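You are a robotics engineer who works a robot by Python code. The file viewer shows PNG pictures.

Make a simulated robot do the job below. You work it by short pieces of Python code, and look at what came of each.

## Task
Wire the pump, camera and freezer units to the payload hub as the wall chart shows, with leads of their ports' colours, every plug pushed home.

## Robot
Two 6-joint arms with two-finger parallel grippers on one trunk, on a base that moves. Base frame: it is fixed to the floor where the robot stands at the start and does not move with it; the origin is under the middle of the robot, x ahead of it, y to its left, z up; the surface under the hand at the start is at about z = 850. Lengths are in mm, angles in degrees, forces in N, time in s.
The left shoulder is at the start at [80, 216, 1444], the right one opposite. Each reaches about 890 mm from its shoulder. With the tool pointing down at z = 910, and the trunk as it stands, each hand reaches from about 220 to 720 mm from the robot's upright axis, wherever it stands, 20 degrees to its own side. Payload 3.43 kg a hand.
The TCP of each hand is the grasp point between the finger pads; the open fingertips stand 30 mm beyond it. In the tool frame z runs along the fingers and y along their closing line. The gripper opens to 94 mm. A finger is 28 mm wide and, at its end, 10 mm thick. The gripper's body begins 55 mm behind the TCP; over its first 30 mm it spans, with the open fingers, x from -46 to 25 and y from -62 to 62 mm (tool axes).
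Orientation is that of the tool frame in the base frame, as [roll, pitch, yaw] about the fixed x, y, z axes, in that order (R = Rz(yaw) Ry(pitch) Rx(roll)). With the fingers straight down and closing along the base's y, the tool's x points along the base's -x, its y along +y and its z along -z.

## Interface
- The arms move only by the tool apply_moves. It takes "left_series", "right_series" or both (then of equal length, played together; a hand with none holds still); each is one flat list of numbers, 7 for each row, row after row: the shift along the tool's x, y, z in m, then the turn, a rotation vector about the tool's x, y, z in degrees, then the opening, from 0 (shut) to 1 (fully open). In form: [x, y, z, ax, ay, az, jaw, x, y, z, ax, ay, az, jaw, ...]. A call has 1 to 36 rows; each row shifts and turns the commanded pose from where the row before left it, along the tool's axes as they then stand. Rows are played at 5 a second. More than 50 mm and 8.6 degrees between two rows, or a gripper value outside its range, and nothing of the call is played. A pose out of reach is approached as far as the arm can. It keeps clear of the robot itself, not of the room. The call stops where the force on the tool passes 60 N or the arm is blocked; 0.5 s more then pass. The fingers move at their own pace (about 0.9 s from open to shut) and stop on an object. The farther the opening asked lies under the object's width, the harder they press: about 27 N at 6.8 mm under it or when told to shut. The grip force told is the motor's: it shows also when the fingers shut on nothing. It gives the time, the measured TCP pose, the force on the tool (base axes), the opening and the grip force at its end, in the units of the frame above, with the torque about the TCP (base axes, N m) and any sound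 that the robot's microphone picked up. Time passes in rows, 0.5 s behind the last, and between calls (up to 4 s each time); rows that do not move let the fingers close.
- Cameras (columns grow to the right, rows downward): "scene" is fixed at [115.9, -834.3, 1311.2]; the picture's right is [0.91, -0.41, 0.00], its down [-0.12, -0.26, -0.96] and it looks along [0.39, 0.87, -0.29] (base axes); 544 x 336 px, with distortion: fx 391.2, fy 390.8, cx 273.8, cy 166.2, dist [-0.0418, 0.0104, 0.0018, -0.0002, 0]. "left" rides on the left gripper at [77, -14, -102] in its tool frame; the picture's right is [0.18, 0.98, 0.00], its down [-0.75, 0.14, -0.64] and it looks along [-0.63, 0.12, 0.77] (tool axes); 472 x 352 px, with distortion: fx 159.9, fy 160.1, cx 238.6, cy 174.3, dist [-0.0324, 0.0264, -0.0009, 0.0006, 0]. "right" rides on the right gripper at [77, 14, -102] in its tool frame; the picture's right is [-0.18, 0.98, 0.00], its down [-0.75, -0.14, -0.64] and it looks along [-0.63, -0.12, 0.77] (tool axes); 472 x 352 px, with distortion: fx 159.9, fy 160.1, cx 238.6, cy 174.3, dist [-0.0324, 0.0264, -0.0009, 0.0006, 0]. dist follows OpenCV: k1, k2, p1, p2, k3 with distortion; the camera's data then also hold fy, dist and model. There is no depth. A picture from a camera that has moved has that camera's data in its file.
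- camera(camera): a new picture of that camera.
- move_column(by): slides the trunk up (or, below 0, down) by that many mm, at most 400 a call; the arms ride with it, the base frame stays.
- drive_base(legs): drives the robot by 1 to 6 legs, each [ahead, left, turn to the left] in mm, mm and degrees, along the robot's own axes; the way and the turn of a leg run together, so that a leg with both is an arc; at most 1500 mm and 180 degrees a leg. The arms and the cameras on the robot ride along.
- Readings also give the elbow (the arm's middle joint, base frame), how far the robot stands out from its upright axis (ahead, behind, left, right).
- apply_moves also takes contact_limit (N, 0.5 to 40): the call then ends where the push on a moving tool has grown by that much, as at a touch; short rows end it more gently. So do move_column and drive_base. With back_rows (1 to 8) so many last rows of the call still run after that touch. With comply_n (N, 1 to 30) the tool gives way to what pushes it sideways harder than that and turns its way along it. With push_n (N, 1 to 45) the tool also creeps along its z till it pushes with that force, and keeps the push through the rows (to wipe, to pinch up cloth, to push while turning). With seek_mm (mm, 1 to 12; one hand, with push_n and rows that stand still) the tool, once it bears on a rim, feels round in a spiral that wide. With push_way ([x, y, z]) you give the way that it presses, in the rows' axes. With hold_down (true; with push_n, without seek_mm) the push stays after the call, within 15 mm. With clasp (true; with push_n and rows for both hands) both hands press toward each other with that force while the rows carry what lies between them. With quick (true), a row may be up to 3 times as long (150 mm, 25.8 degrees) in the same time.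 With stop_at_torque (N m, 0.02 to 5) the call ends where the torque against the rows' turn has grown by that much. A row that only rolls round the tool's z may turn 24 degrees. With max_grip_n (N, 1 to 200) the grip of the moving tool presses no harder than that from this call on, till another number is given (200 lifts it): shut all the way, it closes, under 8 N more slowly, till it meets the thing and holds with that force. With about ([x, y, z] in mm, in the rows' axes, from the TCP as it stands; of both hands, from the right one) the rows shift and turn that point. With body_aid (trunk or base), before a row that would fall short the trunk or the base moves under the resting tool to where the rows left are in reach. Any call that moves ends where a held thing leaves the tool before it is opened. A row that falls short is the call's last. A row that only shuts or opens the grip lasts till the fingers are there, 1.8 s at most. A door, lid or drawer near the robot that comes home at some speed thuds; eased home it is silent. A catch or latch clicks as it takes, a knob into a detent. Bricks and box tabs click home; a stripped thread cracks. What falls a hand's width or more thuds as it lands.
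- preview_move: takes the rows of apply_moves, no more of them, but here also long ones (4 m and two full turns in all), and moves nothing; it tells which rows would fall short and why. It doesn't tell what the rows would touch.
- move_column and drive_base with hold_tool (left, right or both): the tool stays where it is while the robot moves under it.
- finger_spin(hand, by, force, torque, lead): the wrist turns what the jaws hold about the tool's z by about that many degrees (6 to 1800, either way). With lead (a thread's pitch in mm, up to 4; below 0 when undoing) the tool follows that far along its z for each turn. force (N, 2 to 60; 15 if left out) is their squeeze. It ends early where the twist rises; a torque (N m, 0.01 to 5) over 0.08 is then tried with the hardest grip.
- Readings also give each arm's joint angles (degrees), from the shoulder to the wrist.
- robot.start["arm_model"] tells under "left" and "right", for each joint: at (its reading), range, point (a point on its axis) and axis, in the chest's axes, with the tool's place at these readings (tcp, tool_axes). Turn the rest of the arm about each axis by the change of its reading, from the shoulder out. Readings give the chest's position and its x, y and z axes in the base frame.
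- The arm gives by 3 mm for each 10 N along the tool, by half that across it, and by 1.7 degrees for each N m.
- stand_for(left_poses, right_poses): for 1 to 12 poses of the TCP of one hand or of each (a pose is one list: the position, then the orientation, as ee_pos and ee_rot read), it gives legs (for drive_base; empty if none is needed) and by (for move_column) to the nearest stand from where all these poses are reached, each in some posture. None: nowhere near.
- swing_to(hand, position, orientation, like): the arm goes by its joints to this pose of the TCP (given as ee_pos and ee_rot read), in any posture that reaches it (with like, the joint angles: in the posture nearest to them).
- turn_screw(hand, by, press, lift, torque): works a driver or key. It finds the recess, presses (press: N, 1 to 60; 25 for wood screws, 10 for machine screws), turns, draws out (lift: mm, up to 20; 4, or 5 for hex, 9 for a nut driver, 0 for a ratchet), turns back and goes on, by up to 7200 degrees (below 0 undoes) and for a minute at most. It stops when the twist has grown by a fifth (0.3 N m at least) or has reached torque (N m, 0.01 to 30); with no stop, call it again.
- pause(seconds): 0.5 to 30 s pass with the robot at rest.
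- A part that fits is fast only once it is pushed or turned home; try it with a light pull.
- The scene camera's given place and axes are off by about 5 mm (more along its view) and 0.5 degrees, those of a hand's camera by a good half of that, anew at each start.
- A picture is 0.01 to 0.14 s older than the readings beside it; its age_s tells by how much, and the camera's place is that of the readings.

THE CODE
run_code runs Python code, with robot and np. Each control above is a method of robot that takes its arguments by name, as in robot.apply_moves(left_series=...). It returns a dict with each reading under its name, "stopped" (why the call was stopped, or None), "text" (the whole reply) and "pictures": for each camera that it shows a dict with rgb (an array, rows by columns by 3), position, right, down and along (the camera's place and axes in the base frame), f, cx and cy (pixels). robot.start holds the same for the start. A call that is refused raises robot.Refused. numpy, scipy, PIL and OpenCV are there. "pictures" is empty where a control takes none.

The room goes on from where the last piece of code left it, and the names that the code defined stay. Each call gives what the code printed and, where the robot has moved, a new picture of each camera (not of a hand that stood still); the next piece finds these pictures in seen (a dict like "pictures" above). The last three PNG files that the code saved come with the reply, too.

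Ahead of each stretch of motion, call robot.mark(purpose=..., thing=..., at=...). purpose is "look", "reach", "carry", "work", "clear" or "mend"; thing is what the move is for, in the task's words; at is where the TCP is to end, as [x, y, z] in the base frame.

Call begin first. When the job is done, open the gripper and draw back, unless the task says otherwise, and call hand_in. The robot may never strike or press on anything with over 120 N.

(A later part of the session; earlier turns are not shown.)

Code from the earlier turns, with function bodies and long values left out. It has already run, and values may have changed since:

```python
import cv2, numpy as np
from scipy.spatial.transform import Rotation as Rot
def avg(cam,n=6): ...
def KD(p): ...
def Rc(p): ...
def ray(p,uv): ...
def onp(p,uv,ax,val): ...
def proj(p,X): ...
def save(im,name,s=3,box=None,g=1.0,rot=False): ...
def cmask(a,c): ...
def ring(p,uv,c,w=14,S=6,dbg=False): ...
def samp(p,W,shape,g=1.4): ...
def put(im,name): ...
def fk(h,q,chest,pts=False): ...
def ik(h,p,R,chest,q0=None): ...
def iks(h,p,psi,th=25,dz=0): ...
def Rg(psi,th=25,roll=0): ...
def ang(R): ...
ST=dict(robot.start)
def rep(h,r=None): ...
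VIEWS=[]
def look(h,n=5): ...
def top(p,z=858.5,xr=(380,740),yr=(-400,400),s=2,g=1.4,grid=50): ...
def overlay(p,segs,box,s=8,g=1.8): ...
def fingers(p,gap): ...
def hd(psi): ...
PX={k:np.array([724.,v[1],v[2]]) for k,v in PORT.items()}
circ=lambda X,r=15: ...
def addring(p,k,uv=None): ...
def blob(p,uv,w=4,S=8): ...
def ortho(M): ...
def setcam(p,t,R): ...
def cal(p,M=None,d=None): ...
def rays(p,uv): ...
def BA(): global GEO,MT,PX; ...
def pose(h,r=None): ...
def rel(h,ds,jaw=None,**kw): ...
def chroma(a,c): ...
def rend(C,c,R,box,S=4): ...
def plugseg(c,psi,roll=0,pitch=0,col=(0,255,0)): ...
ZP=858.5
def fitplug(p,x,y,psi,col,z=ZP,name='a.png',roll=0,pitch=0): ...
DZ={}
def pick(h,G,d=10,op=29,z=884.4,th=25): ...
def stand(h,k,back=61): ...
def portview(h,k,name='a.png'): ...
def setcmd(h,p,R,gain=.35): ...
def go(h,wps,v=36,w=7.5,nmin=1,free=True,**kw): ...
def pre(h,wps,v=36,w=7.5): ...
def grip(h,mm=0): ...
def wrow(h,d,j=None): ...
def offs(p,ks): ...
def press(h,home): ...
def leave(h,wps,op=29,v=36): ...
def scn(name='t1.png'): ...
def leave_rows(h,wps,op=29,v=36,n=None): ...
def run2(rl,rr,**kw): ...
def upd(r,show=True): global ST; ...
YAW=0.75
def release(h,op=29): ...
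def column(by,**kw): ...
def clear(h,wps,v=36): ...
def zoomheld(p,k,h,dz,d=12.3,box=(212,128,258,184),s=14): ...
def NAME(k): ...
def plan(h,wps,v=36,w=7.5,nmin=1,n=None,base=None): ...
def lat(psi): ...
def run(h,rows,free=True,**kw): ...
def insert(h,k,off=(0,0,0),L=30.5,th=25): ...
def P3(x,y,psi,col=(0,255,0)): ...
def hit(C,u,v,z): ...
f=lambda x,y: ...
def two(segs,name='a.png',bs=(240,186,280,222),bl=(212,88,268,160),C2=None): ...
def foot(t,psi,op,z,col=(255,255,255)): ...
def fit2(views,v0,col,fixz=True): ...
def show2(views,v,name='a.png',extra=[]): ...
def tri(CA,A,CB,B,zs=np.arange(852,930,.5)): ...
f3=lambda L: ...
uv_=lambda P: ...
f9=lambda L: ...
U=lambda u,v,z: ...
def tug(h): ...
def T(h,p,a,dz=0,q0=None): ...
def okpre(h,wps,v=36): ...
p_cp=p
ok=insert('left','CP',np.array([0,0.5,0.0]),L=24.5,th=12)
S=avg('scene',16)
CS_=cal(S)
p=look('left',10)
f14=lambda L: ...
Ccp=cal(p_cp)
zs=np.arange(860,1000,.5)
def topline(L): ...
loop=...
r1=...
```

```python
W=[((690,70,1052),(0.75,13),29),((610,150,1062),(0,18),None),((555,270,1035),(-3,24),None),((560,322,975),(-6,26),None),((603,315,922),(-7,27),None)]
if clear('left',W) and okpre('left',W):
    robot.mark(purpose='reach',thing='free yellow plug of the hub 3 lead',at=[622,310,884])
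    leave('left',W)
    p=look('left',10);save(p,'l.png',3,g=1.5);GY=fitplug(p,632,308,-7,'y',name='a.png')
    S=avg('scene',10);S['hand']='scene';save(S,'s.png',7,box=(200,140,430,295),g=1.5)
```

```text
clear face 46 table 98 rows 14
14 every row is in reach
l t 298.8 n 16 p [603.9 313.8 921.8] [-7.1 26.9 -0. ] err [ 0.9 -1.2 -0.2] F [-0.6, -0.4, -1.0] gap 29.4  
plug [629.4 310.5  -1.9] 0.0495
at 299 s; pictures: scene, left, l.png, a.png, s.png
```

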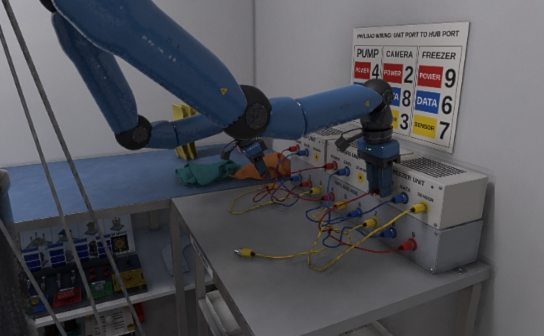

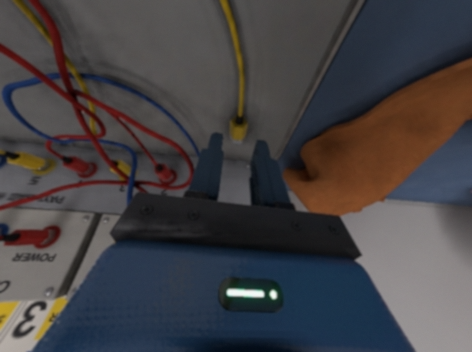

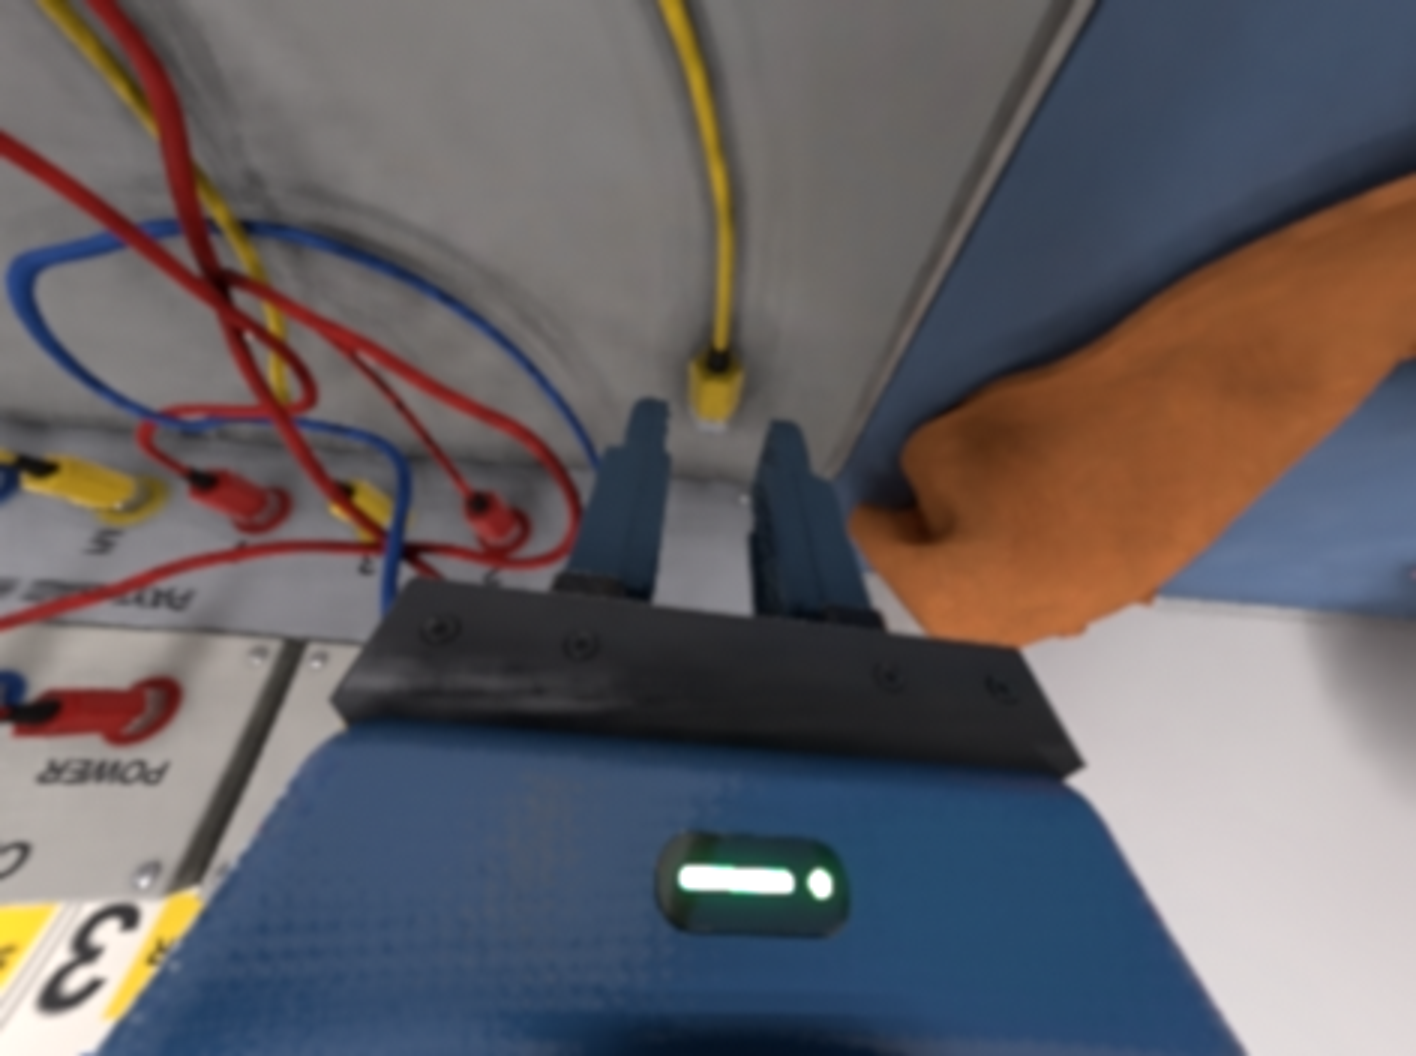

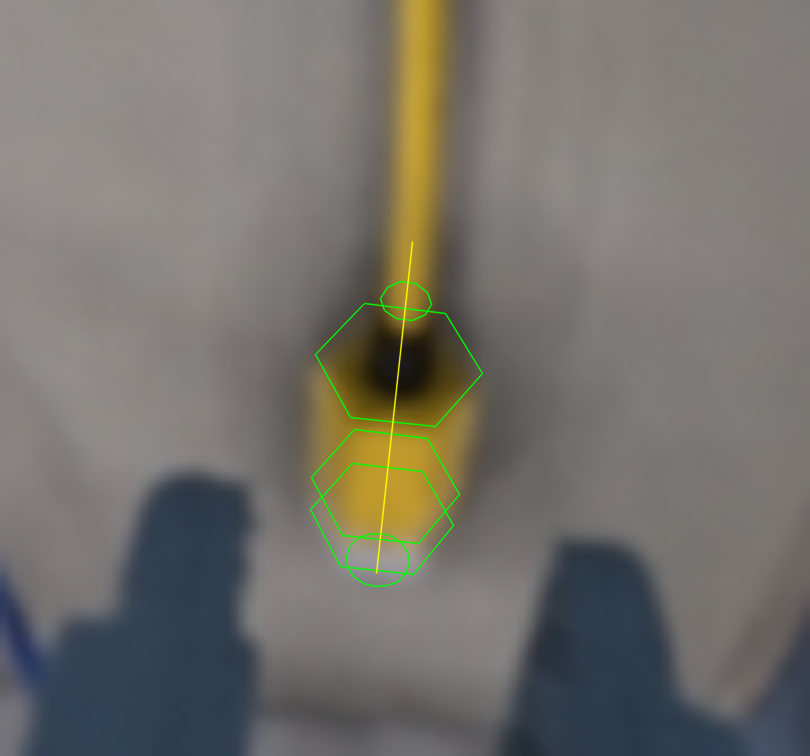

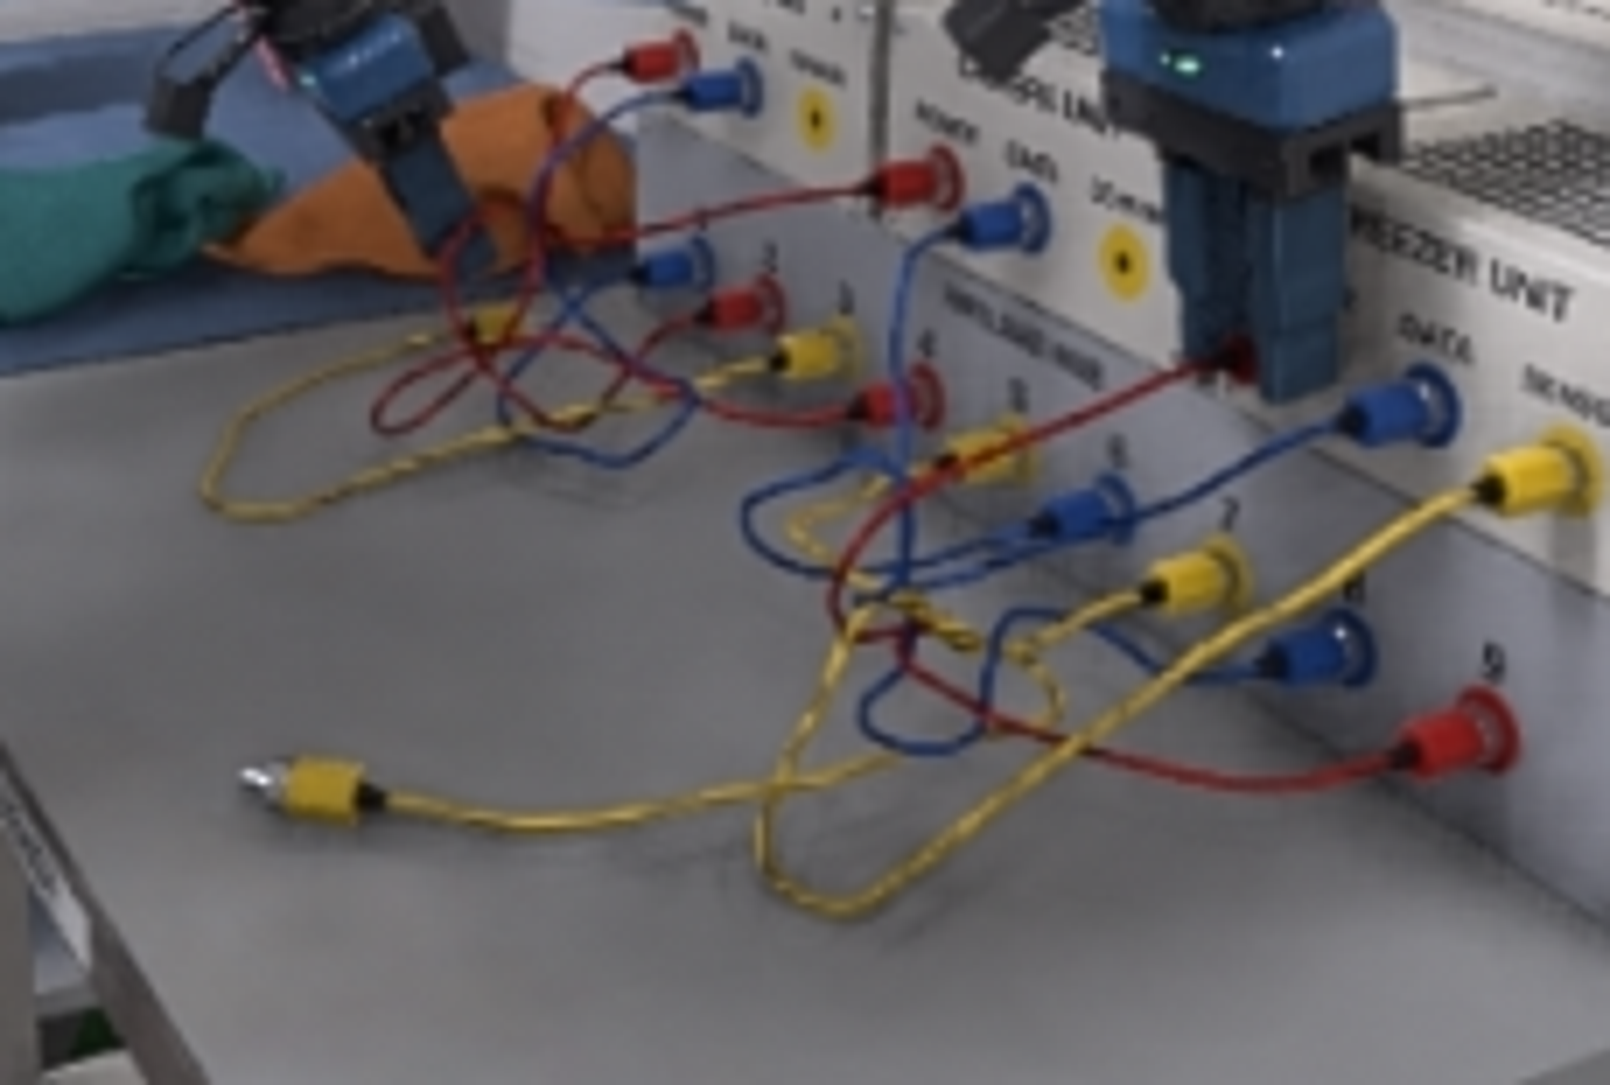

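```python
ch=np.array(ST['chest position']);print(ch)
GB=fitplug([v for v in VIEWS if v['hand']=='right' and abs(v['tool'][0][0]-376.5)<1 and v['tool'][0][2]>910][-1],397,-75,143,'y',name='a.png')
def hold(k,L,dz,th,ro,off=(0,0,0)):
    R=Rot.from_euler('ZX',[YAW,ro],degrees=True).as_matrix();return PX[k]+off+R@np.array([-L,0,dz])
for th in (20,23,26):
    T('right',(406,-82,884),(143,th,0),q0=[-12,10,85,20,-100,-120])
    for ro in (15,20,25): T('right',hold('PS',24,26,th,ro),(YAW,th,ro))
```

```text
[   1.4    0.2 1442.1]
plug [400.1 -74.6 140.7] 0.0342
r [406 -82 884] (143, 20, 0) 0 [ -13.    6.   90.   16. -107. -126.] 0.0
r [ 701.  163. 1014.] (0.75, 20, 15) 0 [-31.  63.  12.   3. -51.  31.] 0.6
r [ 701.  161. 1014.] (0.75, 20, 20) 0 [-29.  56.  27.   8. -56.  29.] 0.0
r [ 701.  159. 1013.] (0.75, 20, 25) 0 [-28.  53.  33.  14. -56.  27.] 0.0
r [406 -82 884] (143, 23, 0) 0 [ -12.    7.   87.   18. -109. -127.] 0.0
r [ 701.  163. 1014.] (0.75, 23, 15) 0 [-31.  56.  27.   0. -56.  33.] 0.0
r [ 701.  161. 1014.] (0.75, 23, 20) 0 [-30.  52.  34.   6. -56.  31.] 0.0
r [ 701.  159. 1013.] (0.75, 23, 25) 0 [-29.  50.  38.  11. -56.  29.] 0.0
r [406 -82 884] (143, 26, 0) 0 [ -11.    8.   85.   20. -110. -128.] 0.0
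r [ 701.  163. 1014.] (0.75, 26, 15) 0 [-32.  53.  33.  -2. -56.  35.] 0.0
r [ 701.  161. 1014.] (0.75, 26, 20) 0 [-30.  50.  38.   3. -56.  33.] 0.0
r [ 701.  159. 1013.] (0.75, 26, 25) 0 [-29.  47.  42.   9. -54.  31.] 0.0
at 299 s; pictures: a.png
```

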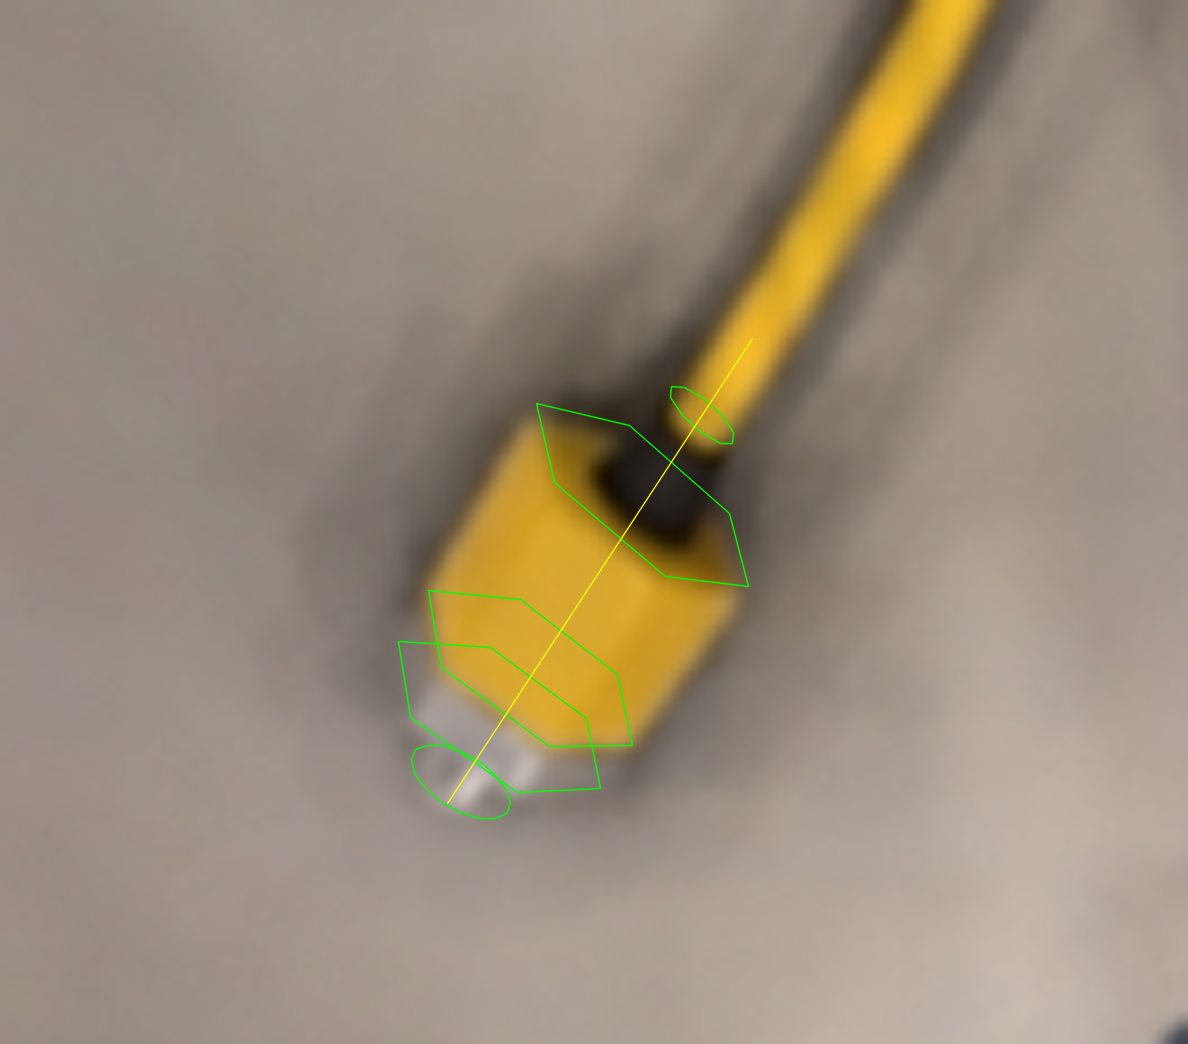

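```python
W=[((695,-151,1050),(0.75,9),None),((620,-150,1045),(22,8),None),((520,-130,1000),(75,8),None),((440,-100,942),(125,15),None),((409,-82,912),(141,21),None)]
if clear('right',W) and okpre('right',W):
    robot.mark(purpose='reach',thing='free yellow plug of the hub 5 lead',at=[408,-81,884])
    go('right',W)
    p=look('right',10);GB=fitplug(p,*GB,'y',name='a.png')
    S=avg('scene',10);S['hand']='scene';save(S,'s.png',7,box=(200,140,430,295),g=1.5)
```

```text
clear face 42 table 101 rows 25
25 every row is in reach
r t 304.2 n 25 p [410.  -82.9 911. ] [141.1  21.   -0.3] err [ 1.  -0.9 -1. ] F [1.2, -0.1, 0.2] gap 29.1  
plug [400.6 -76.6 140.2] 0.0411
at 304 s; pictures: scene, right, a.png, s.png
```

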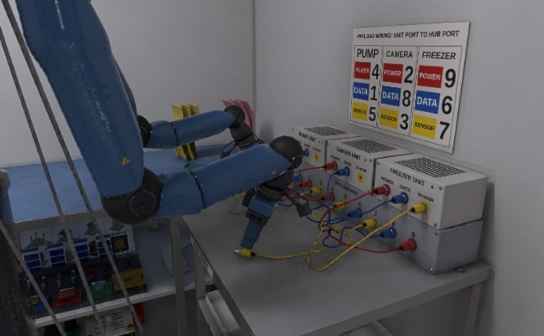

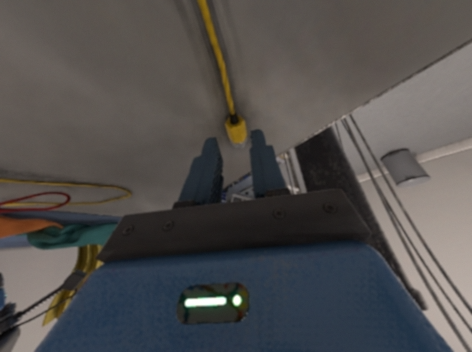

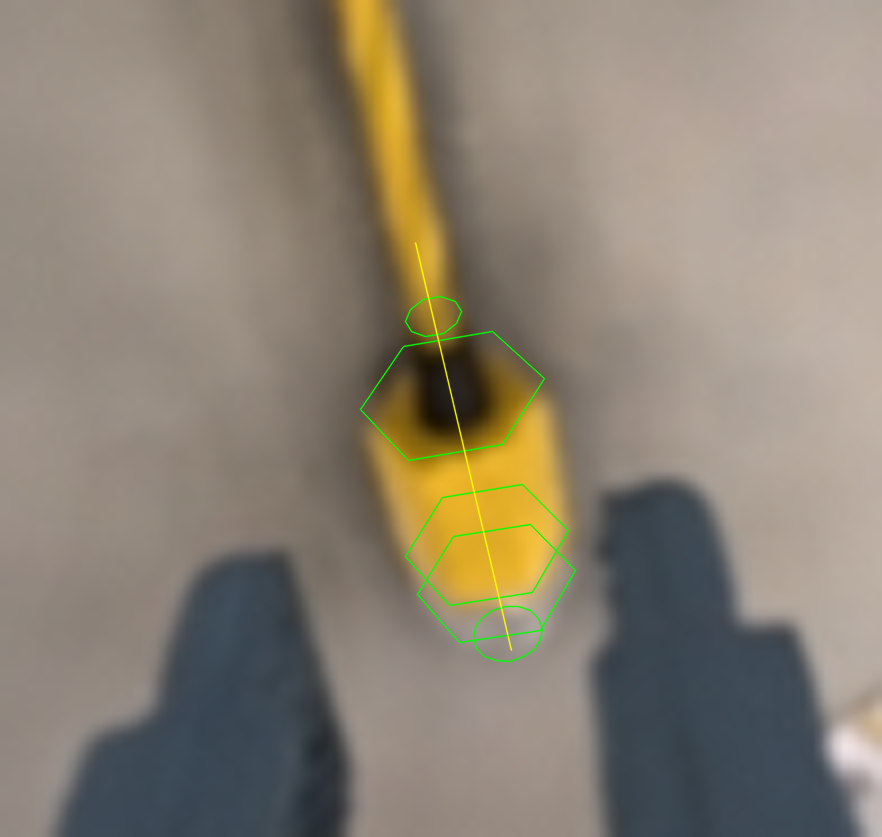

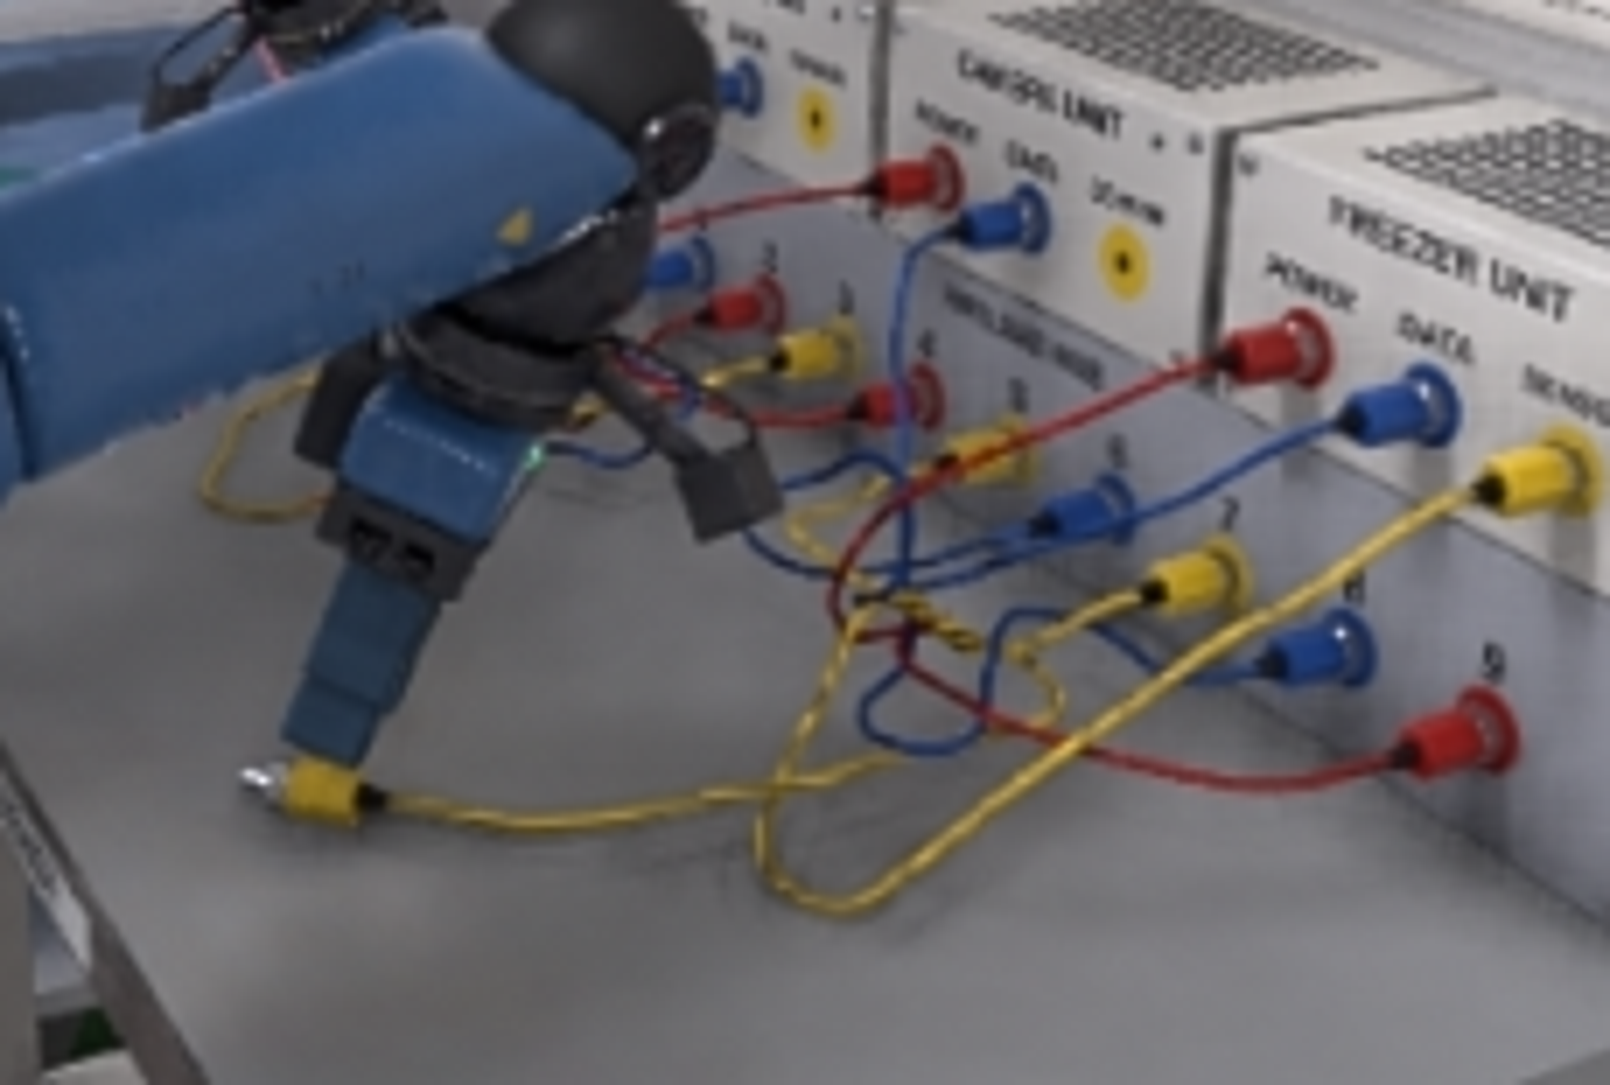

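```python
th=26;ro=18
c=np.r_[GB[:2],0]-10*hd(GB[2])
r=go('right',[((c[0],c[1],900),(GB[2],24),29),((c[0],c[1],884.4),(GB[2],th),29)],v=14)
assert not r['stopped'] and np.linalg.norm(r['right_force'])<3.5
z1=pose('right')[0][2];grip('right',0);DZ['right']=(z1+pose('right')[0][2])/2-ZP;print(DZ,ang(pose('right')[1]))
p=look('right');put(zoomheld(p,'PS','right',DZ['right'],d=12,box=(205,115,275,185),s=11),'b.png')
s=hold('PS',62,DZ['right']+1,th,ro)
W1=[((416,-76,910),(135,20),None),((455,-20,950),(95,16),None),((520,55,995),(42,22,4),None),((560,100,1020),(15,25,10),None)]
W2=[((625,152,1028),(2,th,16),None),(s,(YAW,th,ro),None)]
assert 15<ST['right_finger_gap']<20.5 and clear('right',W1+W2) and okpre('right',W1+W2+[(hold('PS',23,DZ['right']+1,th,ro),(YAW,th,ro),None)])
robot.mark(purpose='carry',thing='yellow plug to the pump sensor port',at=[float(x) for x in s])
r=go('right',W1,v=28)
S=avg('scene',10);S['hand']='scene';save(S,'s.png',7,box=(200,140,430,295),g=1.5)
```

```text
r t 305.0 n 3 p [409.7 -82.6 883.6] [140.4  26.1   0.1] err [ 1.4  0.4 -0.8] F [0.0, 0.1, -0.7] gap 29.1  
r t 306.0 n 1 p [409.7 -82.4 883.5] [140.4  26.    0.1] err [ 0.9  0.5 -0.6] F [-0.2, 0.2, -0.9] gap 17.9  
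{'left': np.float64(26.22092263126649), 'right': np.float64(25.055999405551006)} [140.4  26.    0.1]
clear face 48 table 74 rows 22
23 every row is in reach
r t 310.4 n 19 p [ 559.3  102.1 1020.1] [15.  25.1  9.8] err [-0.7  2.1  0.1] F [0.2, -0.9, -0.2] gap 17.9
at 310 s; pictures: scene, right, b.png, s.png
```

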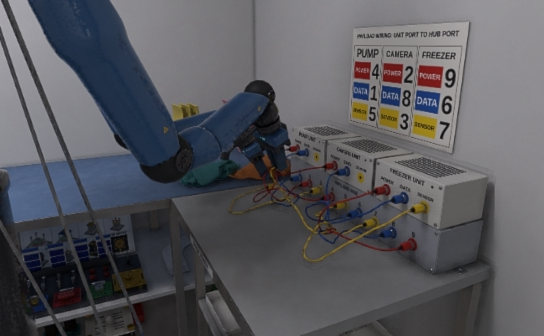

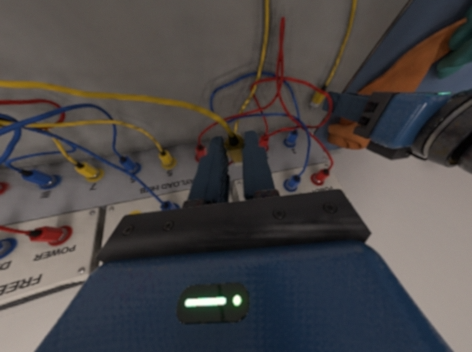

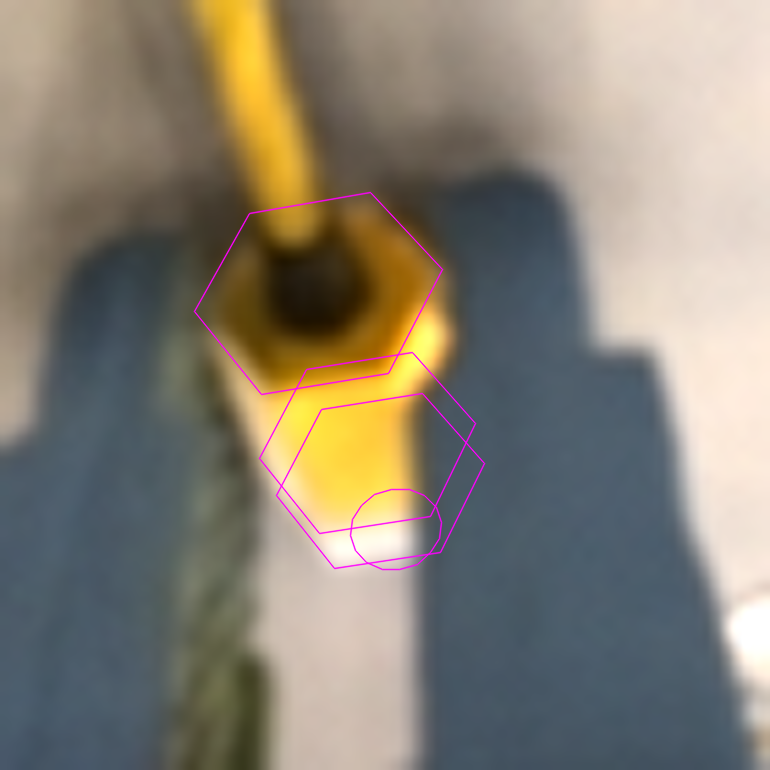

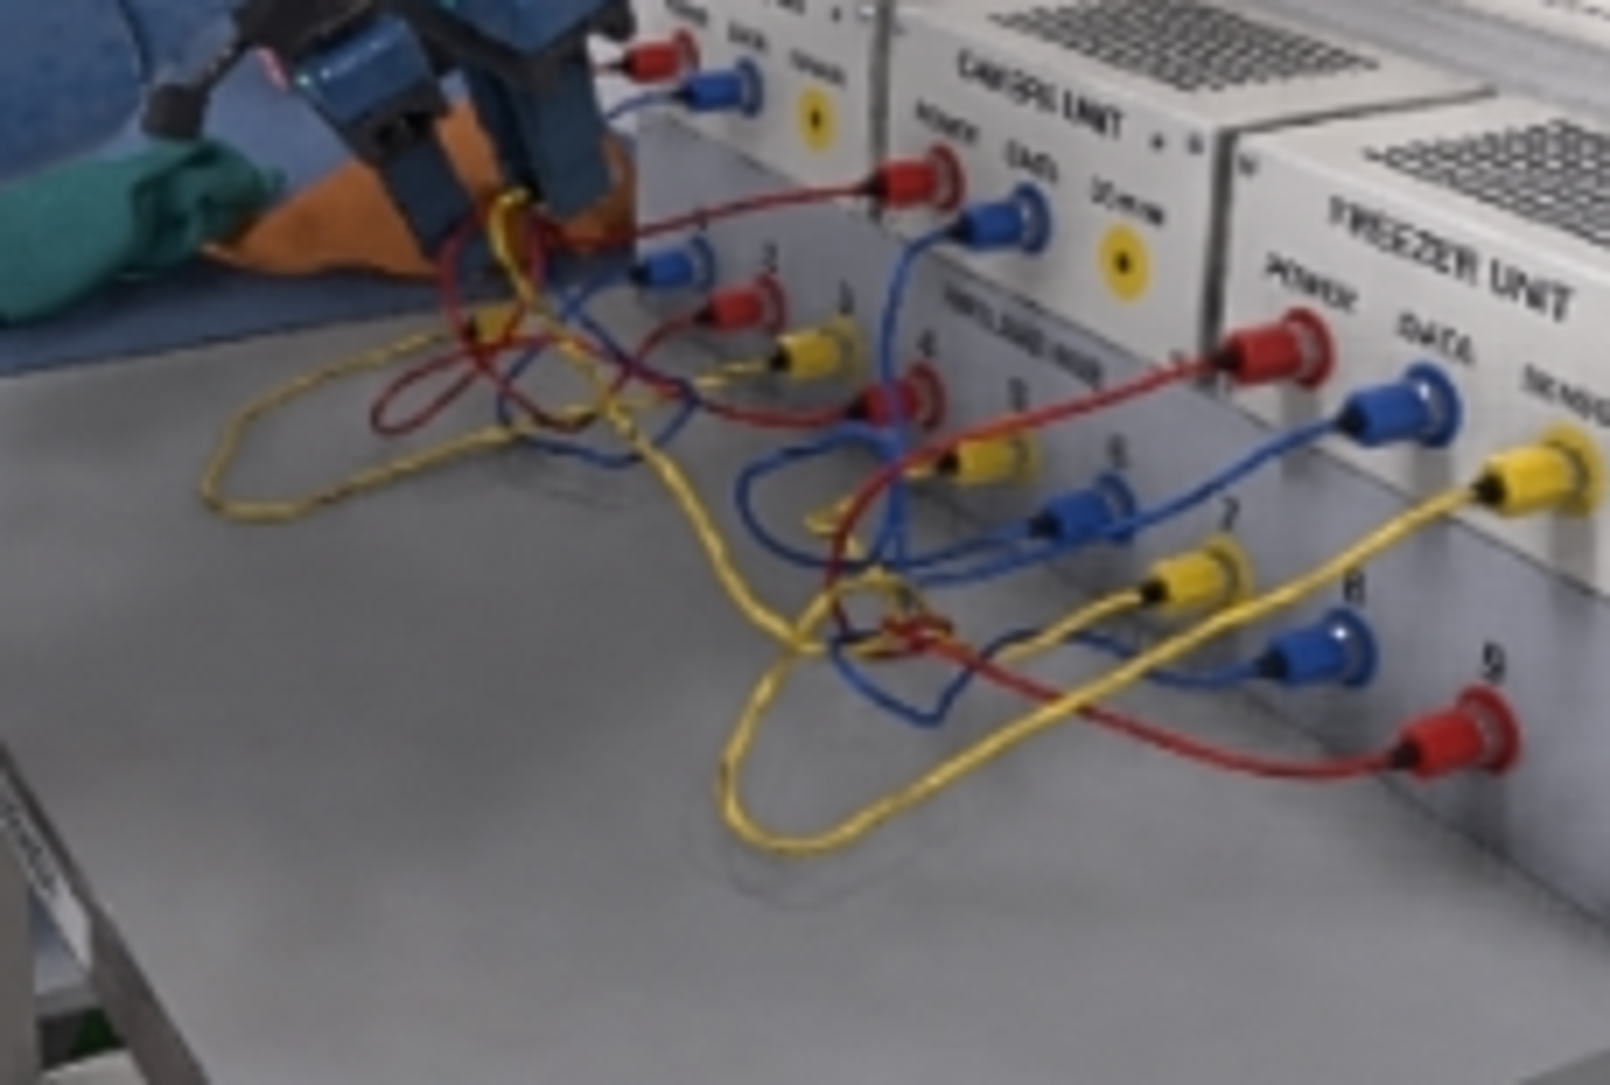

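```python
r=go('right',W2,v=5.5,contact_limit=4)
p=look('right',8);C=cal(p);t,R=p['tool'];a=ang(R)
Rr=Rot.from_euler('ZX',[a[0],a[2]],degrees=True).as_matrix();cc=t+Rr@np.array([12.3,0,-DZ['right']])
SG=[(np.r_[circ(PX[j],14),circ(PX[j],14)[:1]],(0,255,0)) for j in ('PS','PD','CP')]+[(circ(PX['PS'],4),(255,255,0))]
put(overlay(C,SG+plugseg(cc,a[0],roll=a[2],col=(255,0,255))[:4],(150,110,330,200),8,1.8),'a.png')
print(cc-PX['PS'])
S=avg('scene',10);S['hand']='scene';save(S,'s.png',7,box=(200,140,430,295),g=1.5)
```

```text
r t 316.0 n 24 p [ 663.6  160.9 1015.2] [ 0.9 26.  18.1] err [ 0.8 -0.6  1.2] F [-0.9, -0.9, -0.2] gap 17.9  
[-48.9  -1.5   2.2]
at 316 s; pictures: scene, right, a.png, s.png
```

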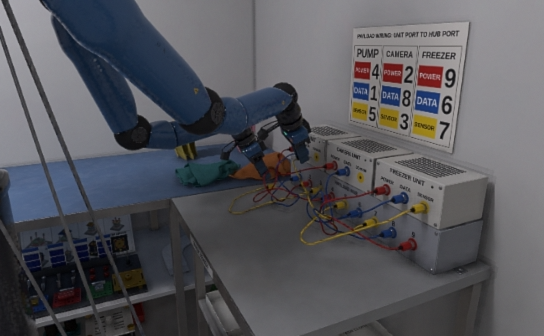

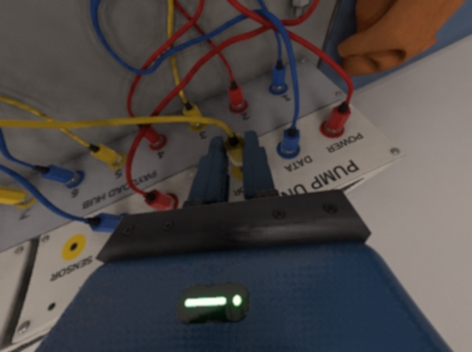

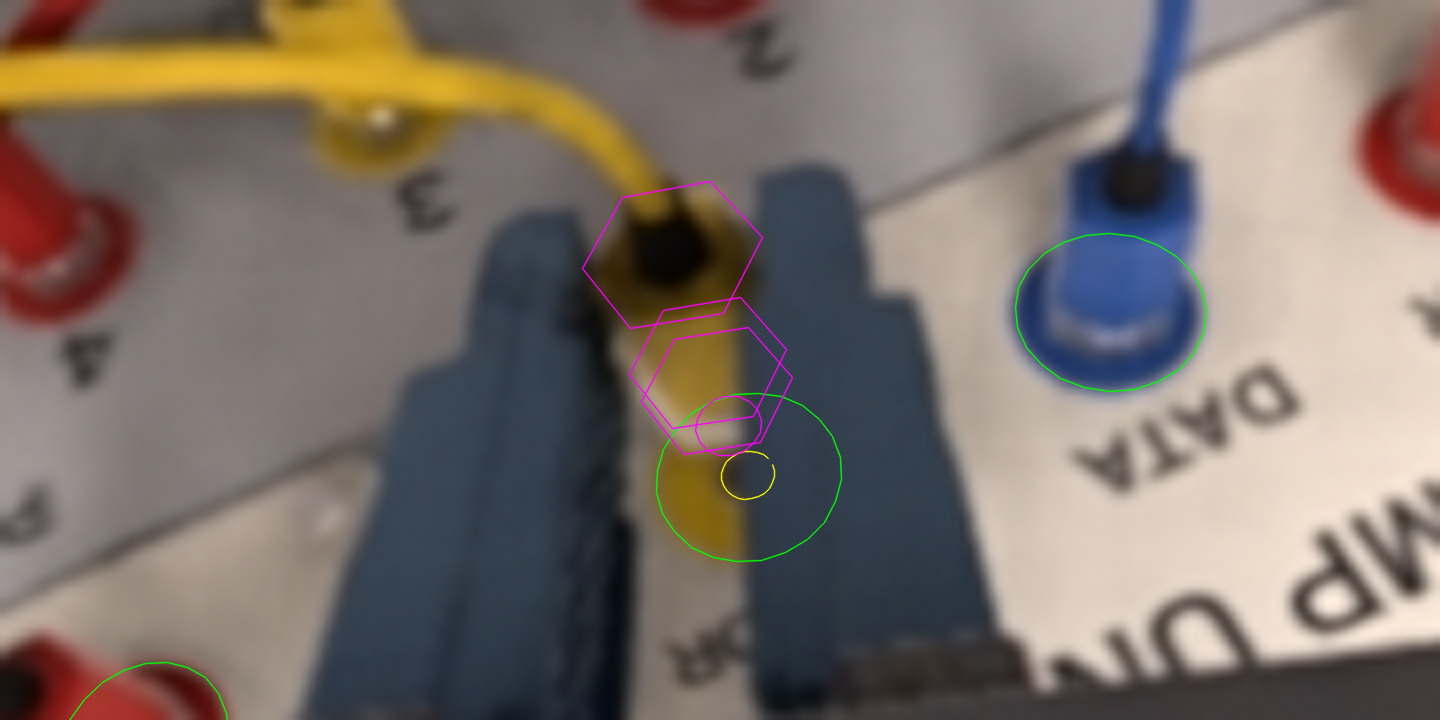

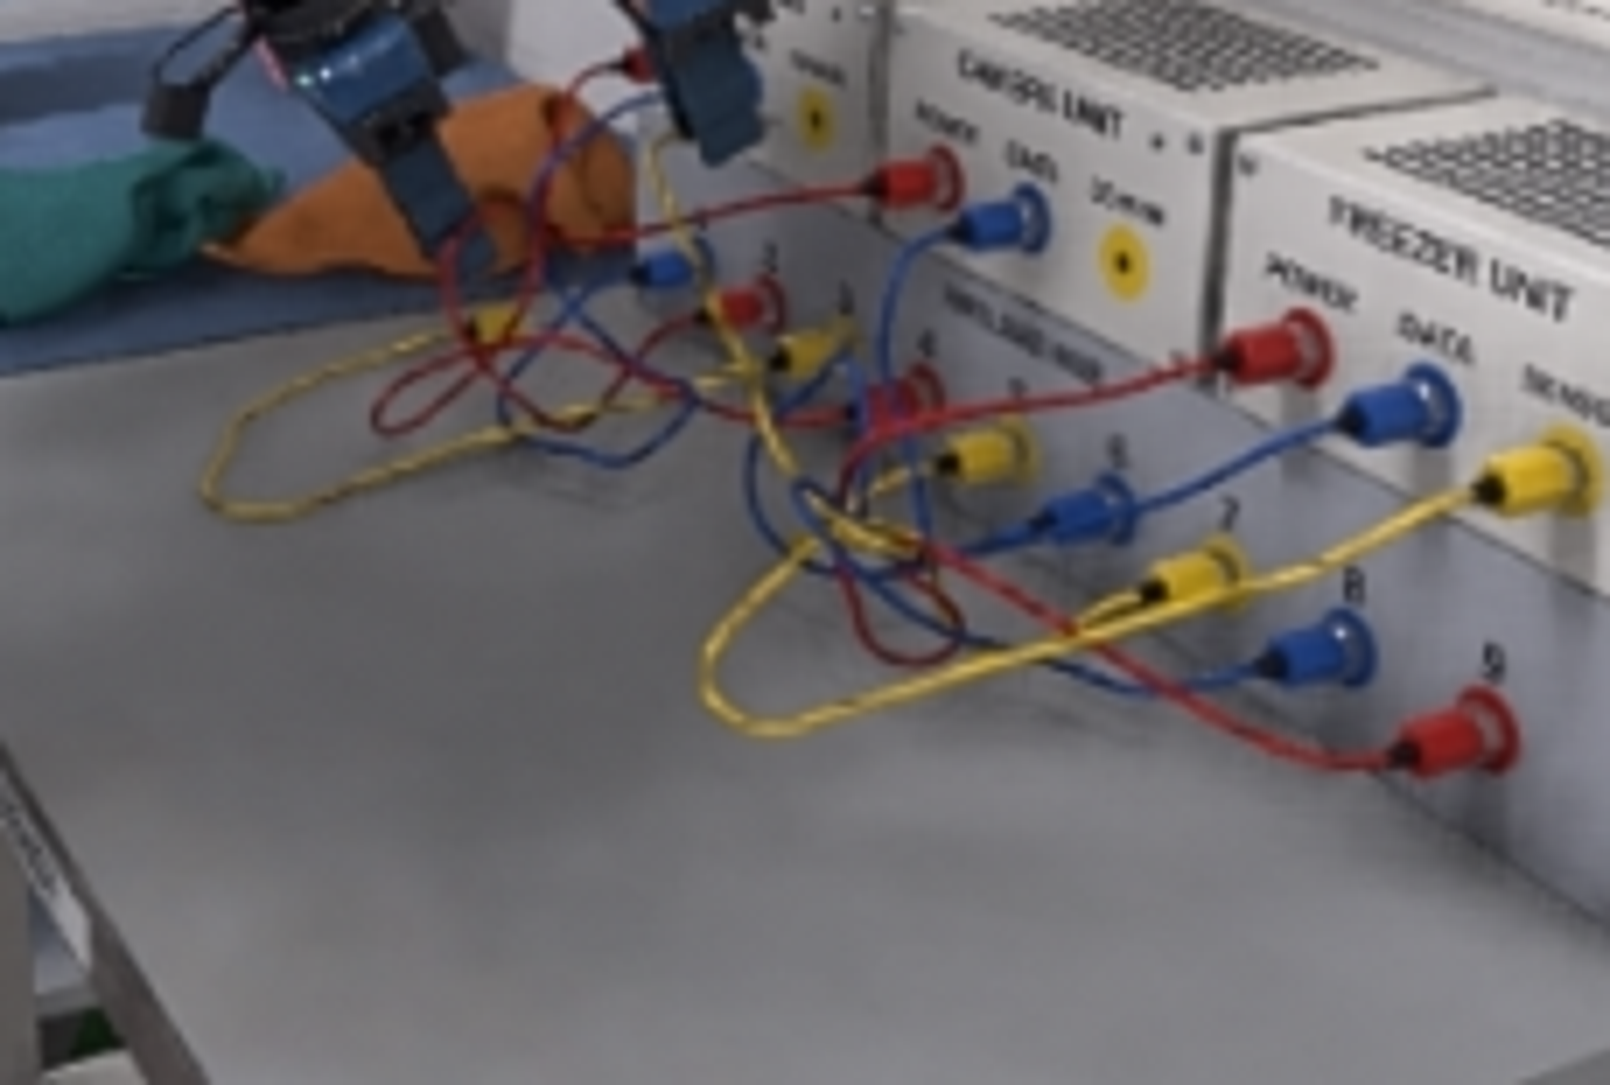

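```python
A=(YAW,th,ro);home=hold('PS',30.8,DZ['right'],th,ro)+[0,0,1.0]
robot.mark(purpose='work',thing='plug into the pump sensor port',at=[float(x) for x in home])
go('right',[(home-16*hd(YAW),A,None)],v=12)
r=go('right',[(home-4.5*hd(YAW),A,None)],v=2.4,contact_limit=8,free=False)
if r['stopped'] and pose('right')[0][0]<home[0]-9: print('RIM?',pose('right')[0]-home)
else: print(press('right',home))
S=avg('scene',10);S['hand']='scene';save(S,'s.png',7,box=(200,140,430,295),g=1.5)
```

```text
r t 317.2 n 3 p [ 678.   161.6 1014.6] [ 0.9 26.1 18.1] err [-0.  -0.4  0.6] F [0.0, 0.4, -0.1] gap 17.9  
r t 318.6 n 6 p [ 685.1  161.4 1013.2] [ 0.4 25.5 18. ] err [-4.3 -0.7 -0.8] F [-4.0, -2.1, 0.0] gap 17.9  
r t 320.1 n 7 p [ 692.   162.6 1014.1] [ 0.3 25.1 17.8] err [-8.9  0.3  0. ] F [-14.2, -3.0, 2.1] gap 17.9 ['heard: snap'] 
  depth vs home -1.9
r t 321.1 n 4 p [ 692.9  162.6 1014. ] [ 0.5 26.4 18.2] err [6.1 0.5 0. ] F [7.6, 0.9, -0.6] gap 17.9  
  pull 7.6 moved 0.8
True
at 321 s; pictures: scene, right, s.png
```

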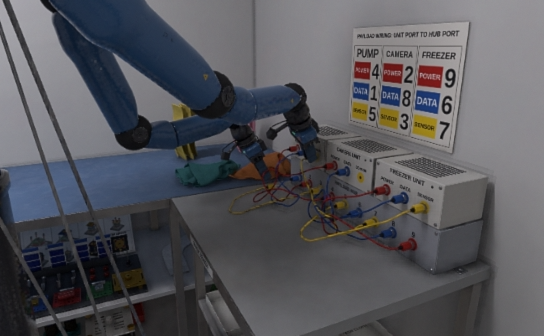

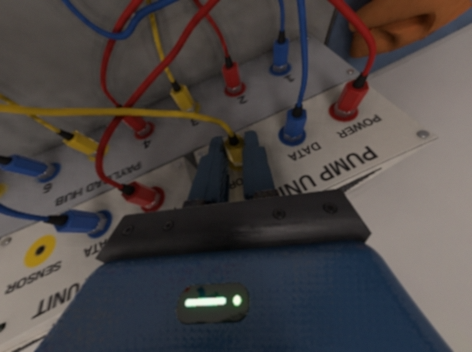

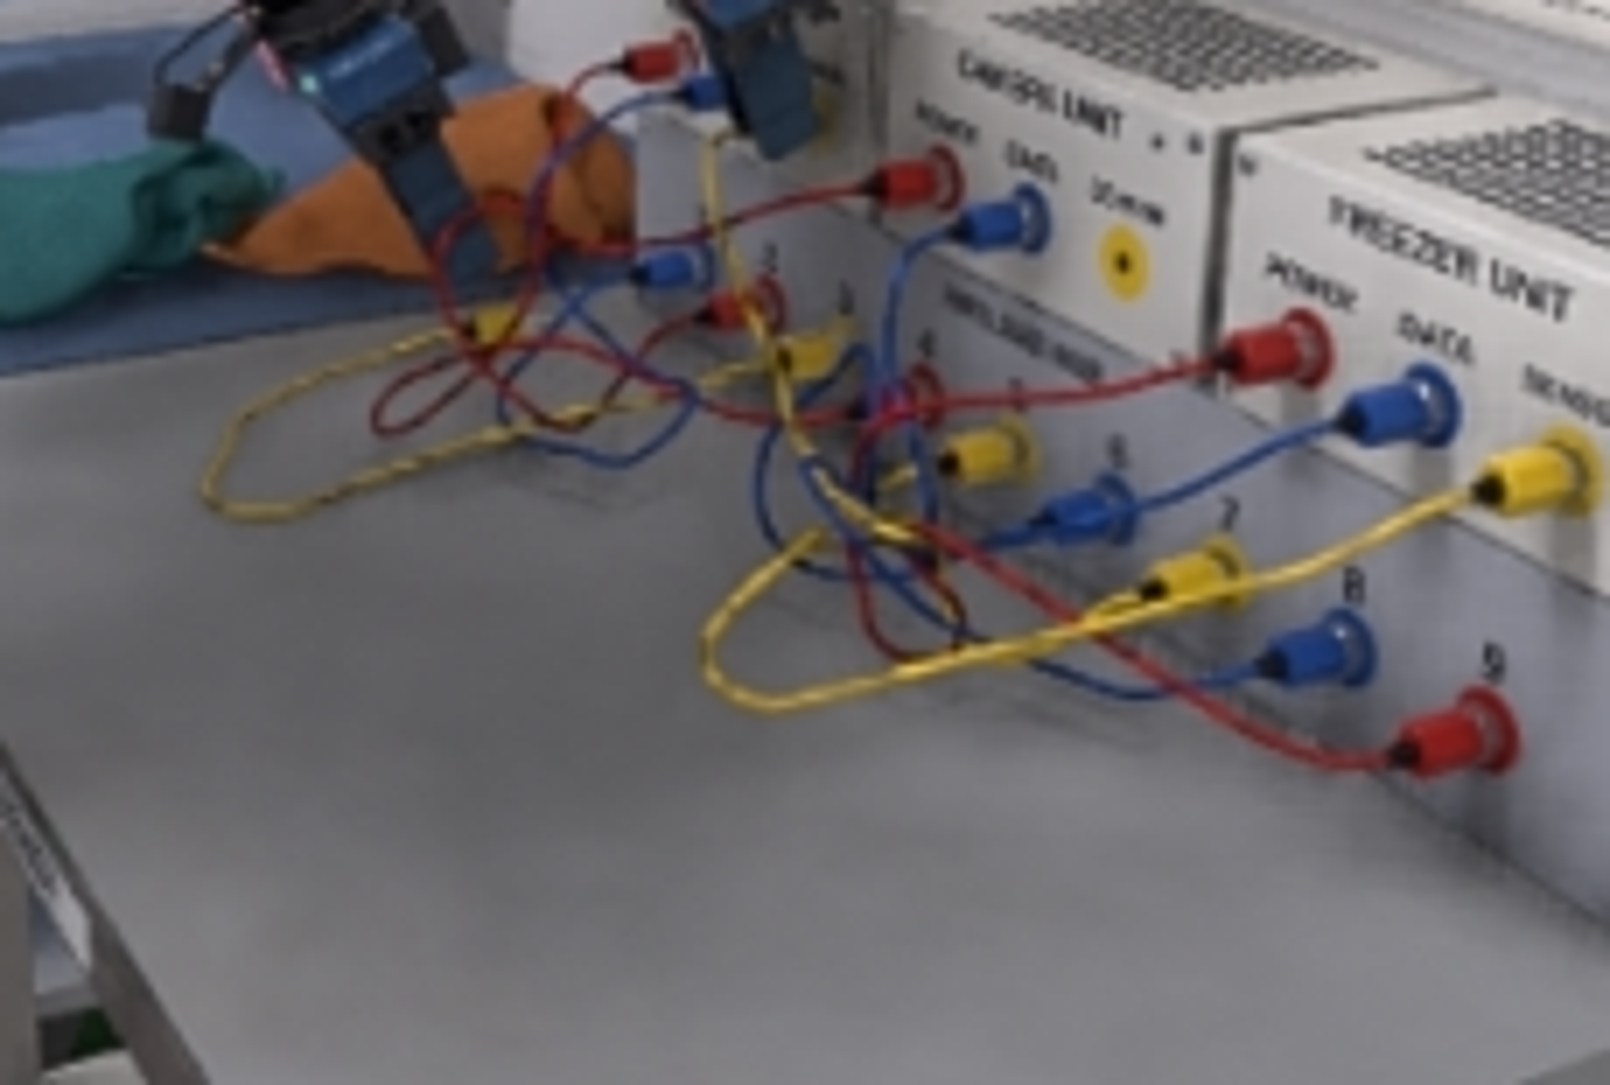

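```python
W=[((677,152,1045),(0.75,26,17),29),((615,70,1072),(0,28,10),40),((535,-130,1072),(4,32,0),60),((490,-300,1060),(14,34,0),80)]
if clear('right',W) and okpre('right',W):
    robot.mark(purpose='clear',thing='yellow plug in the pump sensor port',at=[490,-300,1060])
    leave('right',W)
    p=look('right',8);save(p,'r.png',4,box=(60,40,472,260),g=1.3)
    p=look('left',10);GY=fitplug(p,*GY,'y',name='a.png')
    S=avg('scene',10);S['hand']='scene';save(S,'s.png',7,box=(200,140,430,295),g=1.5)
```

```text
clear face 37 table 195 rows 16
16 every row is in reach
r t 325.9 n 18 p [ 488.6 -297.3 1060.4] [13.8 34.   0.3] err [-1.4  2.7  0.4] F [-0.5, -0.3, -1.5] gap 80.6  
plug [629.6 311.3  -1.8] 0.0469
at 326 s; pictures: scene, right, r.png, a.png, s.png
```

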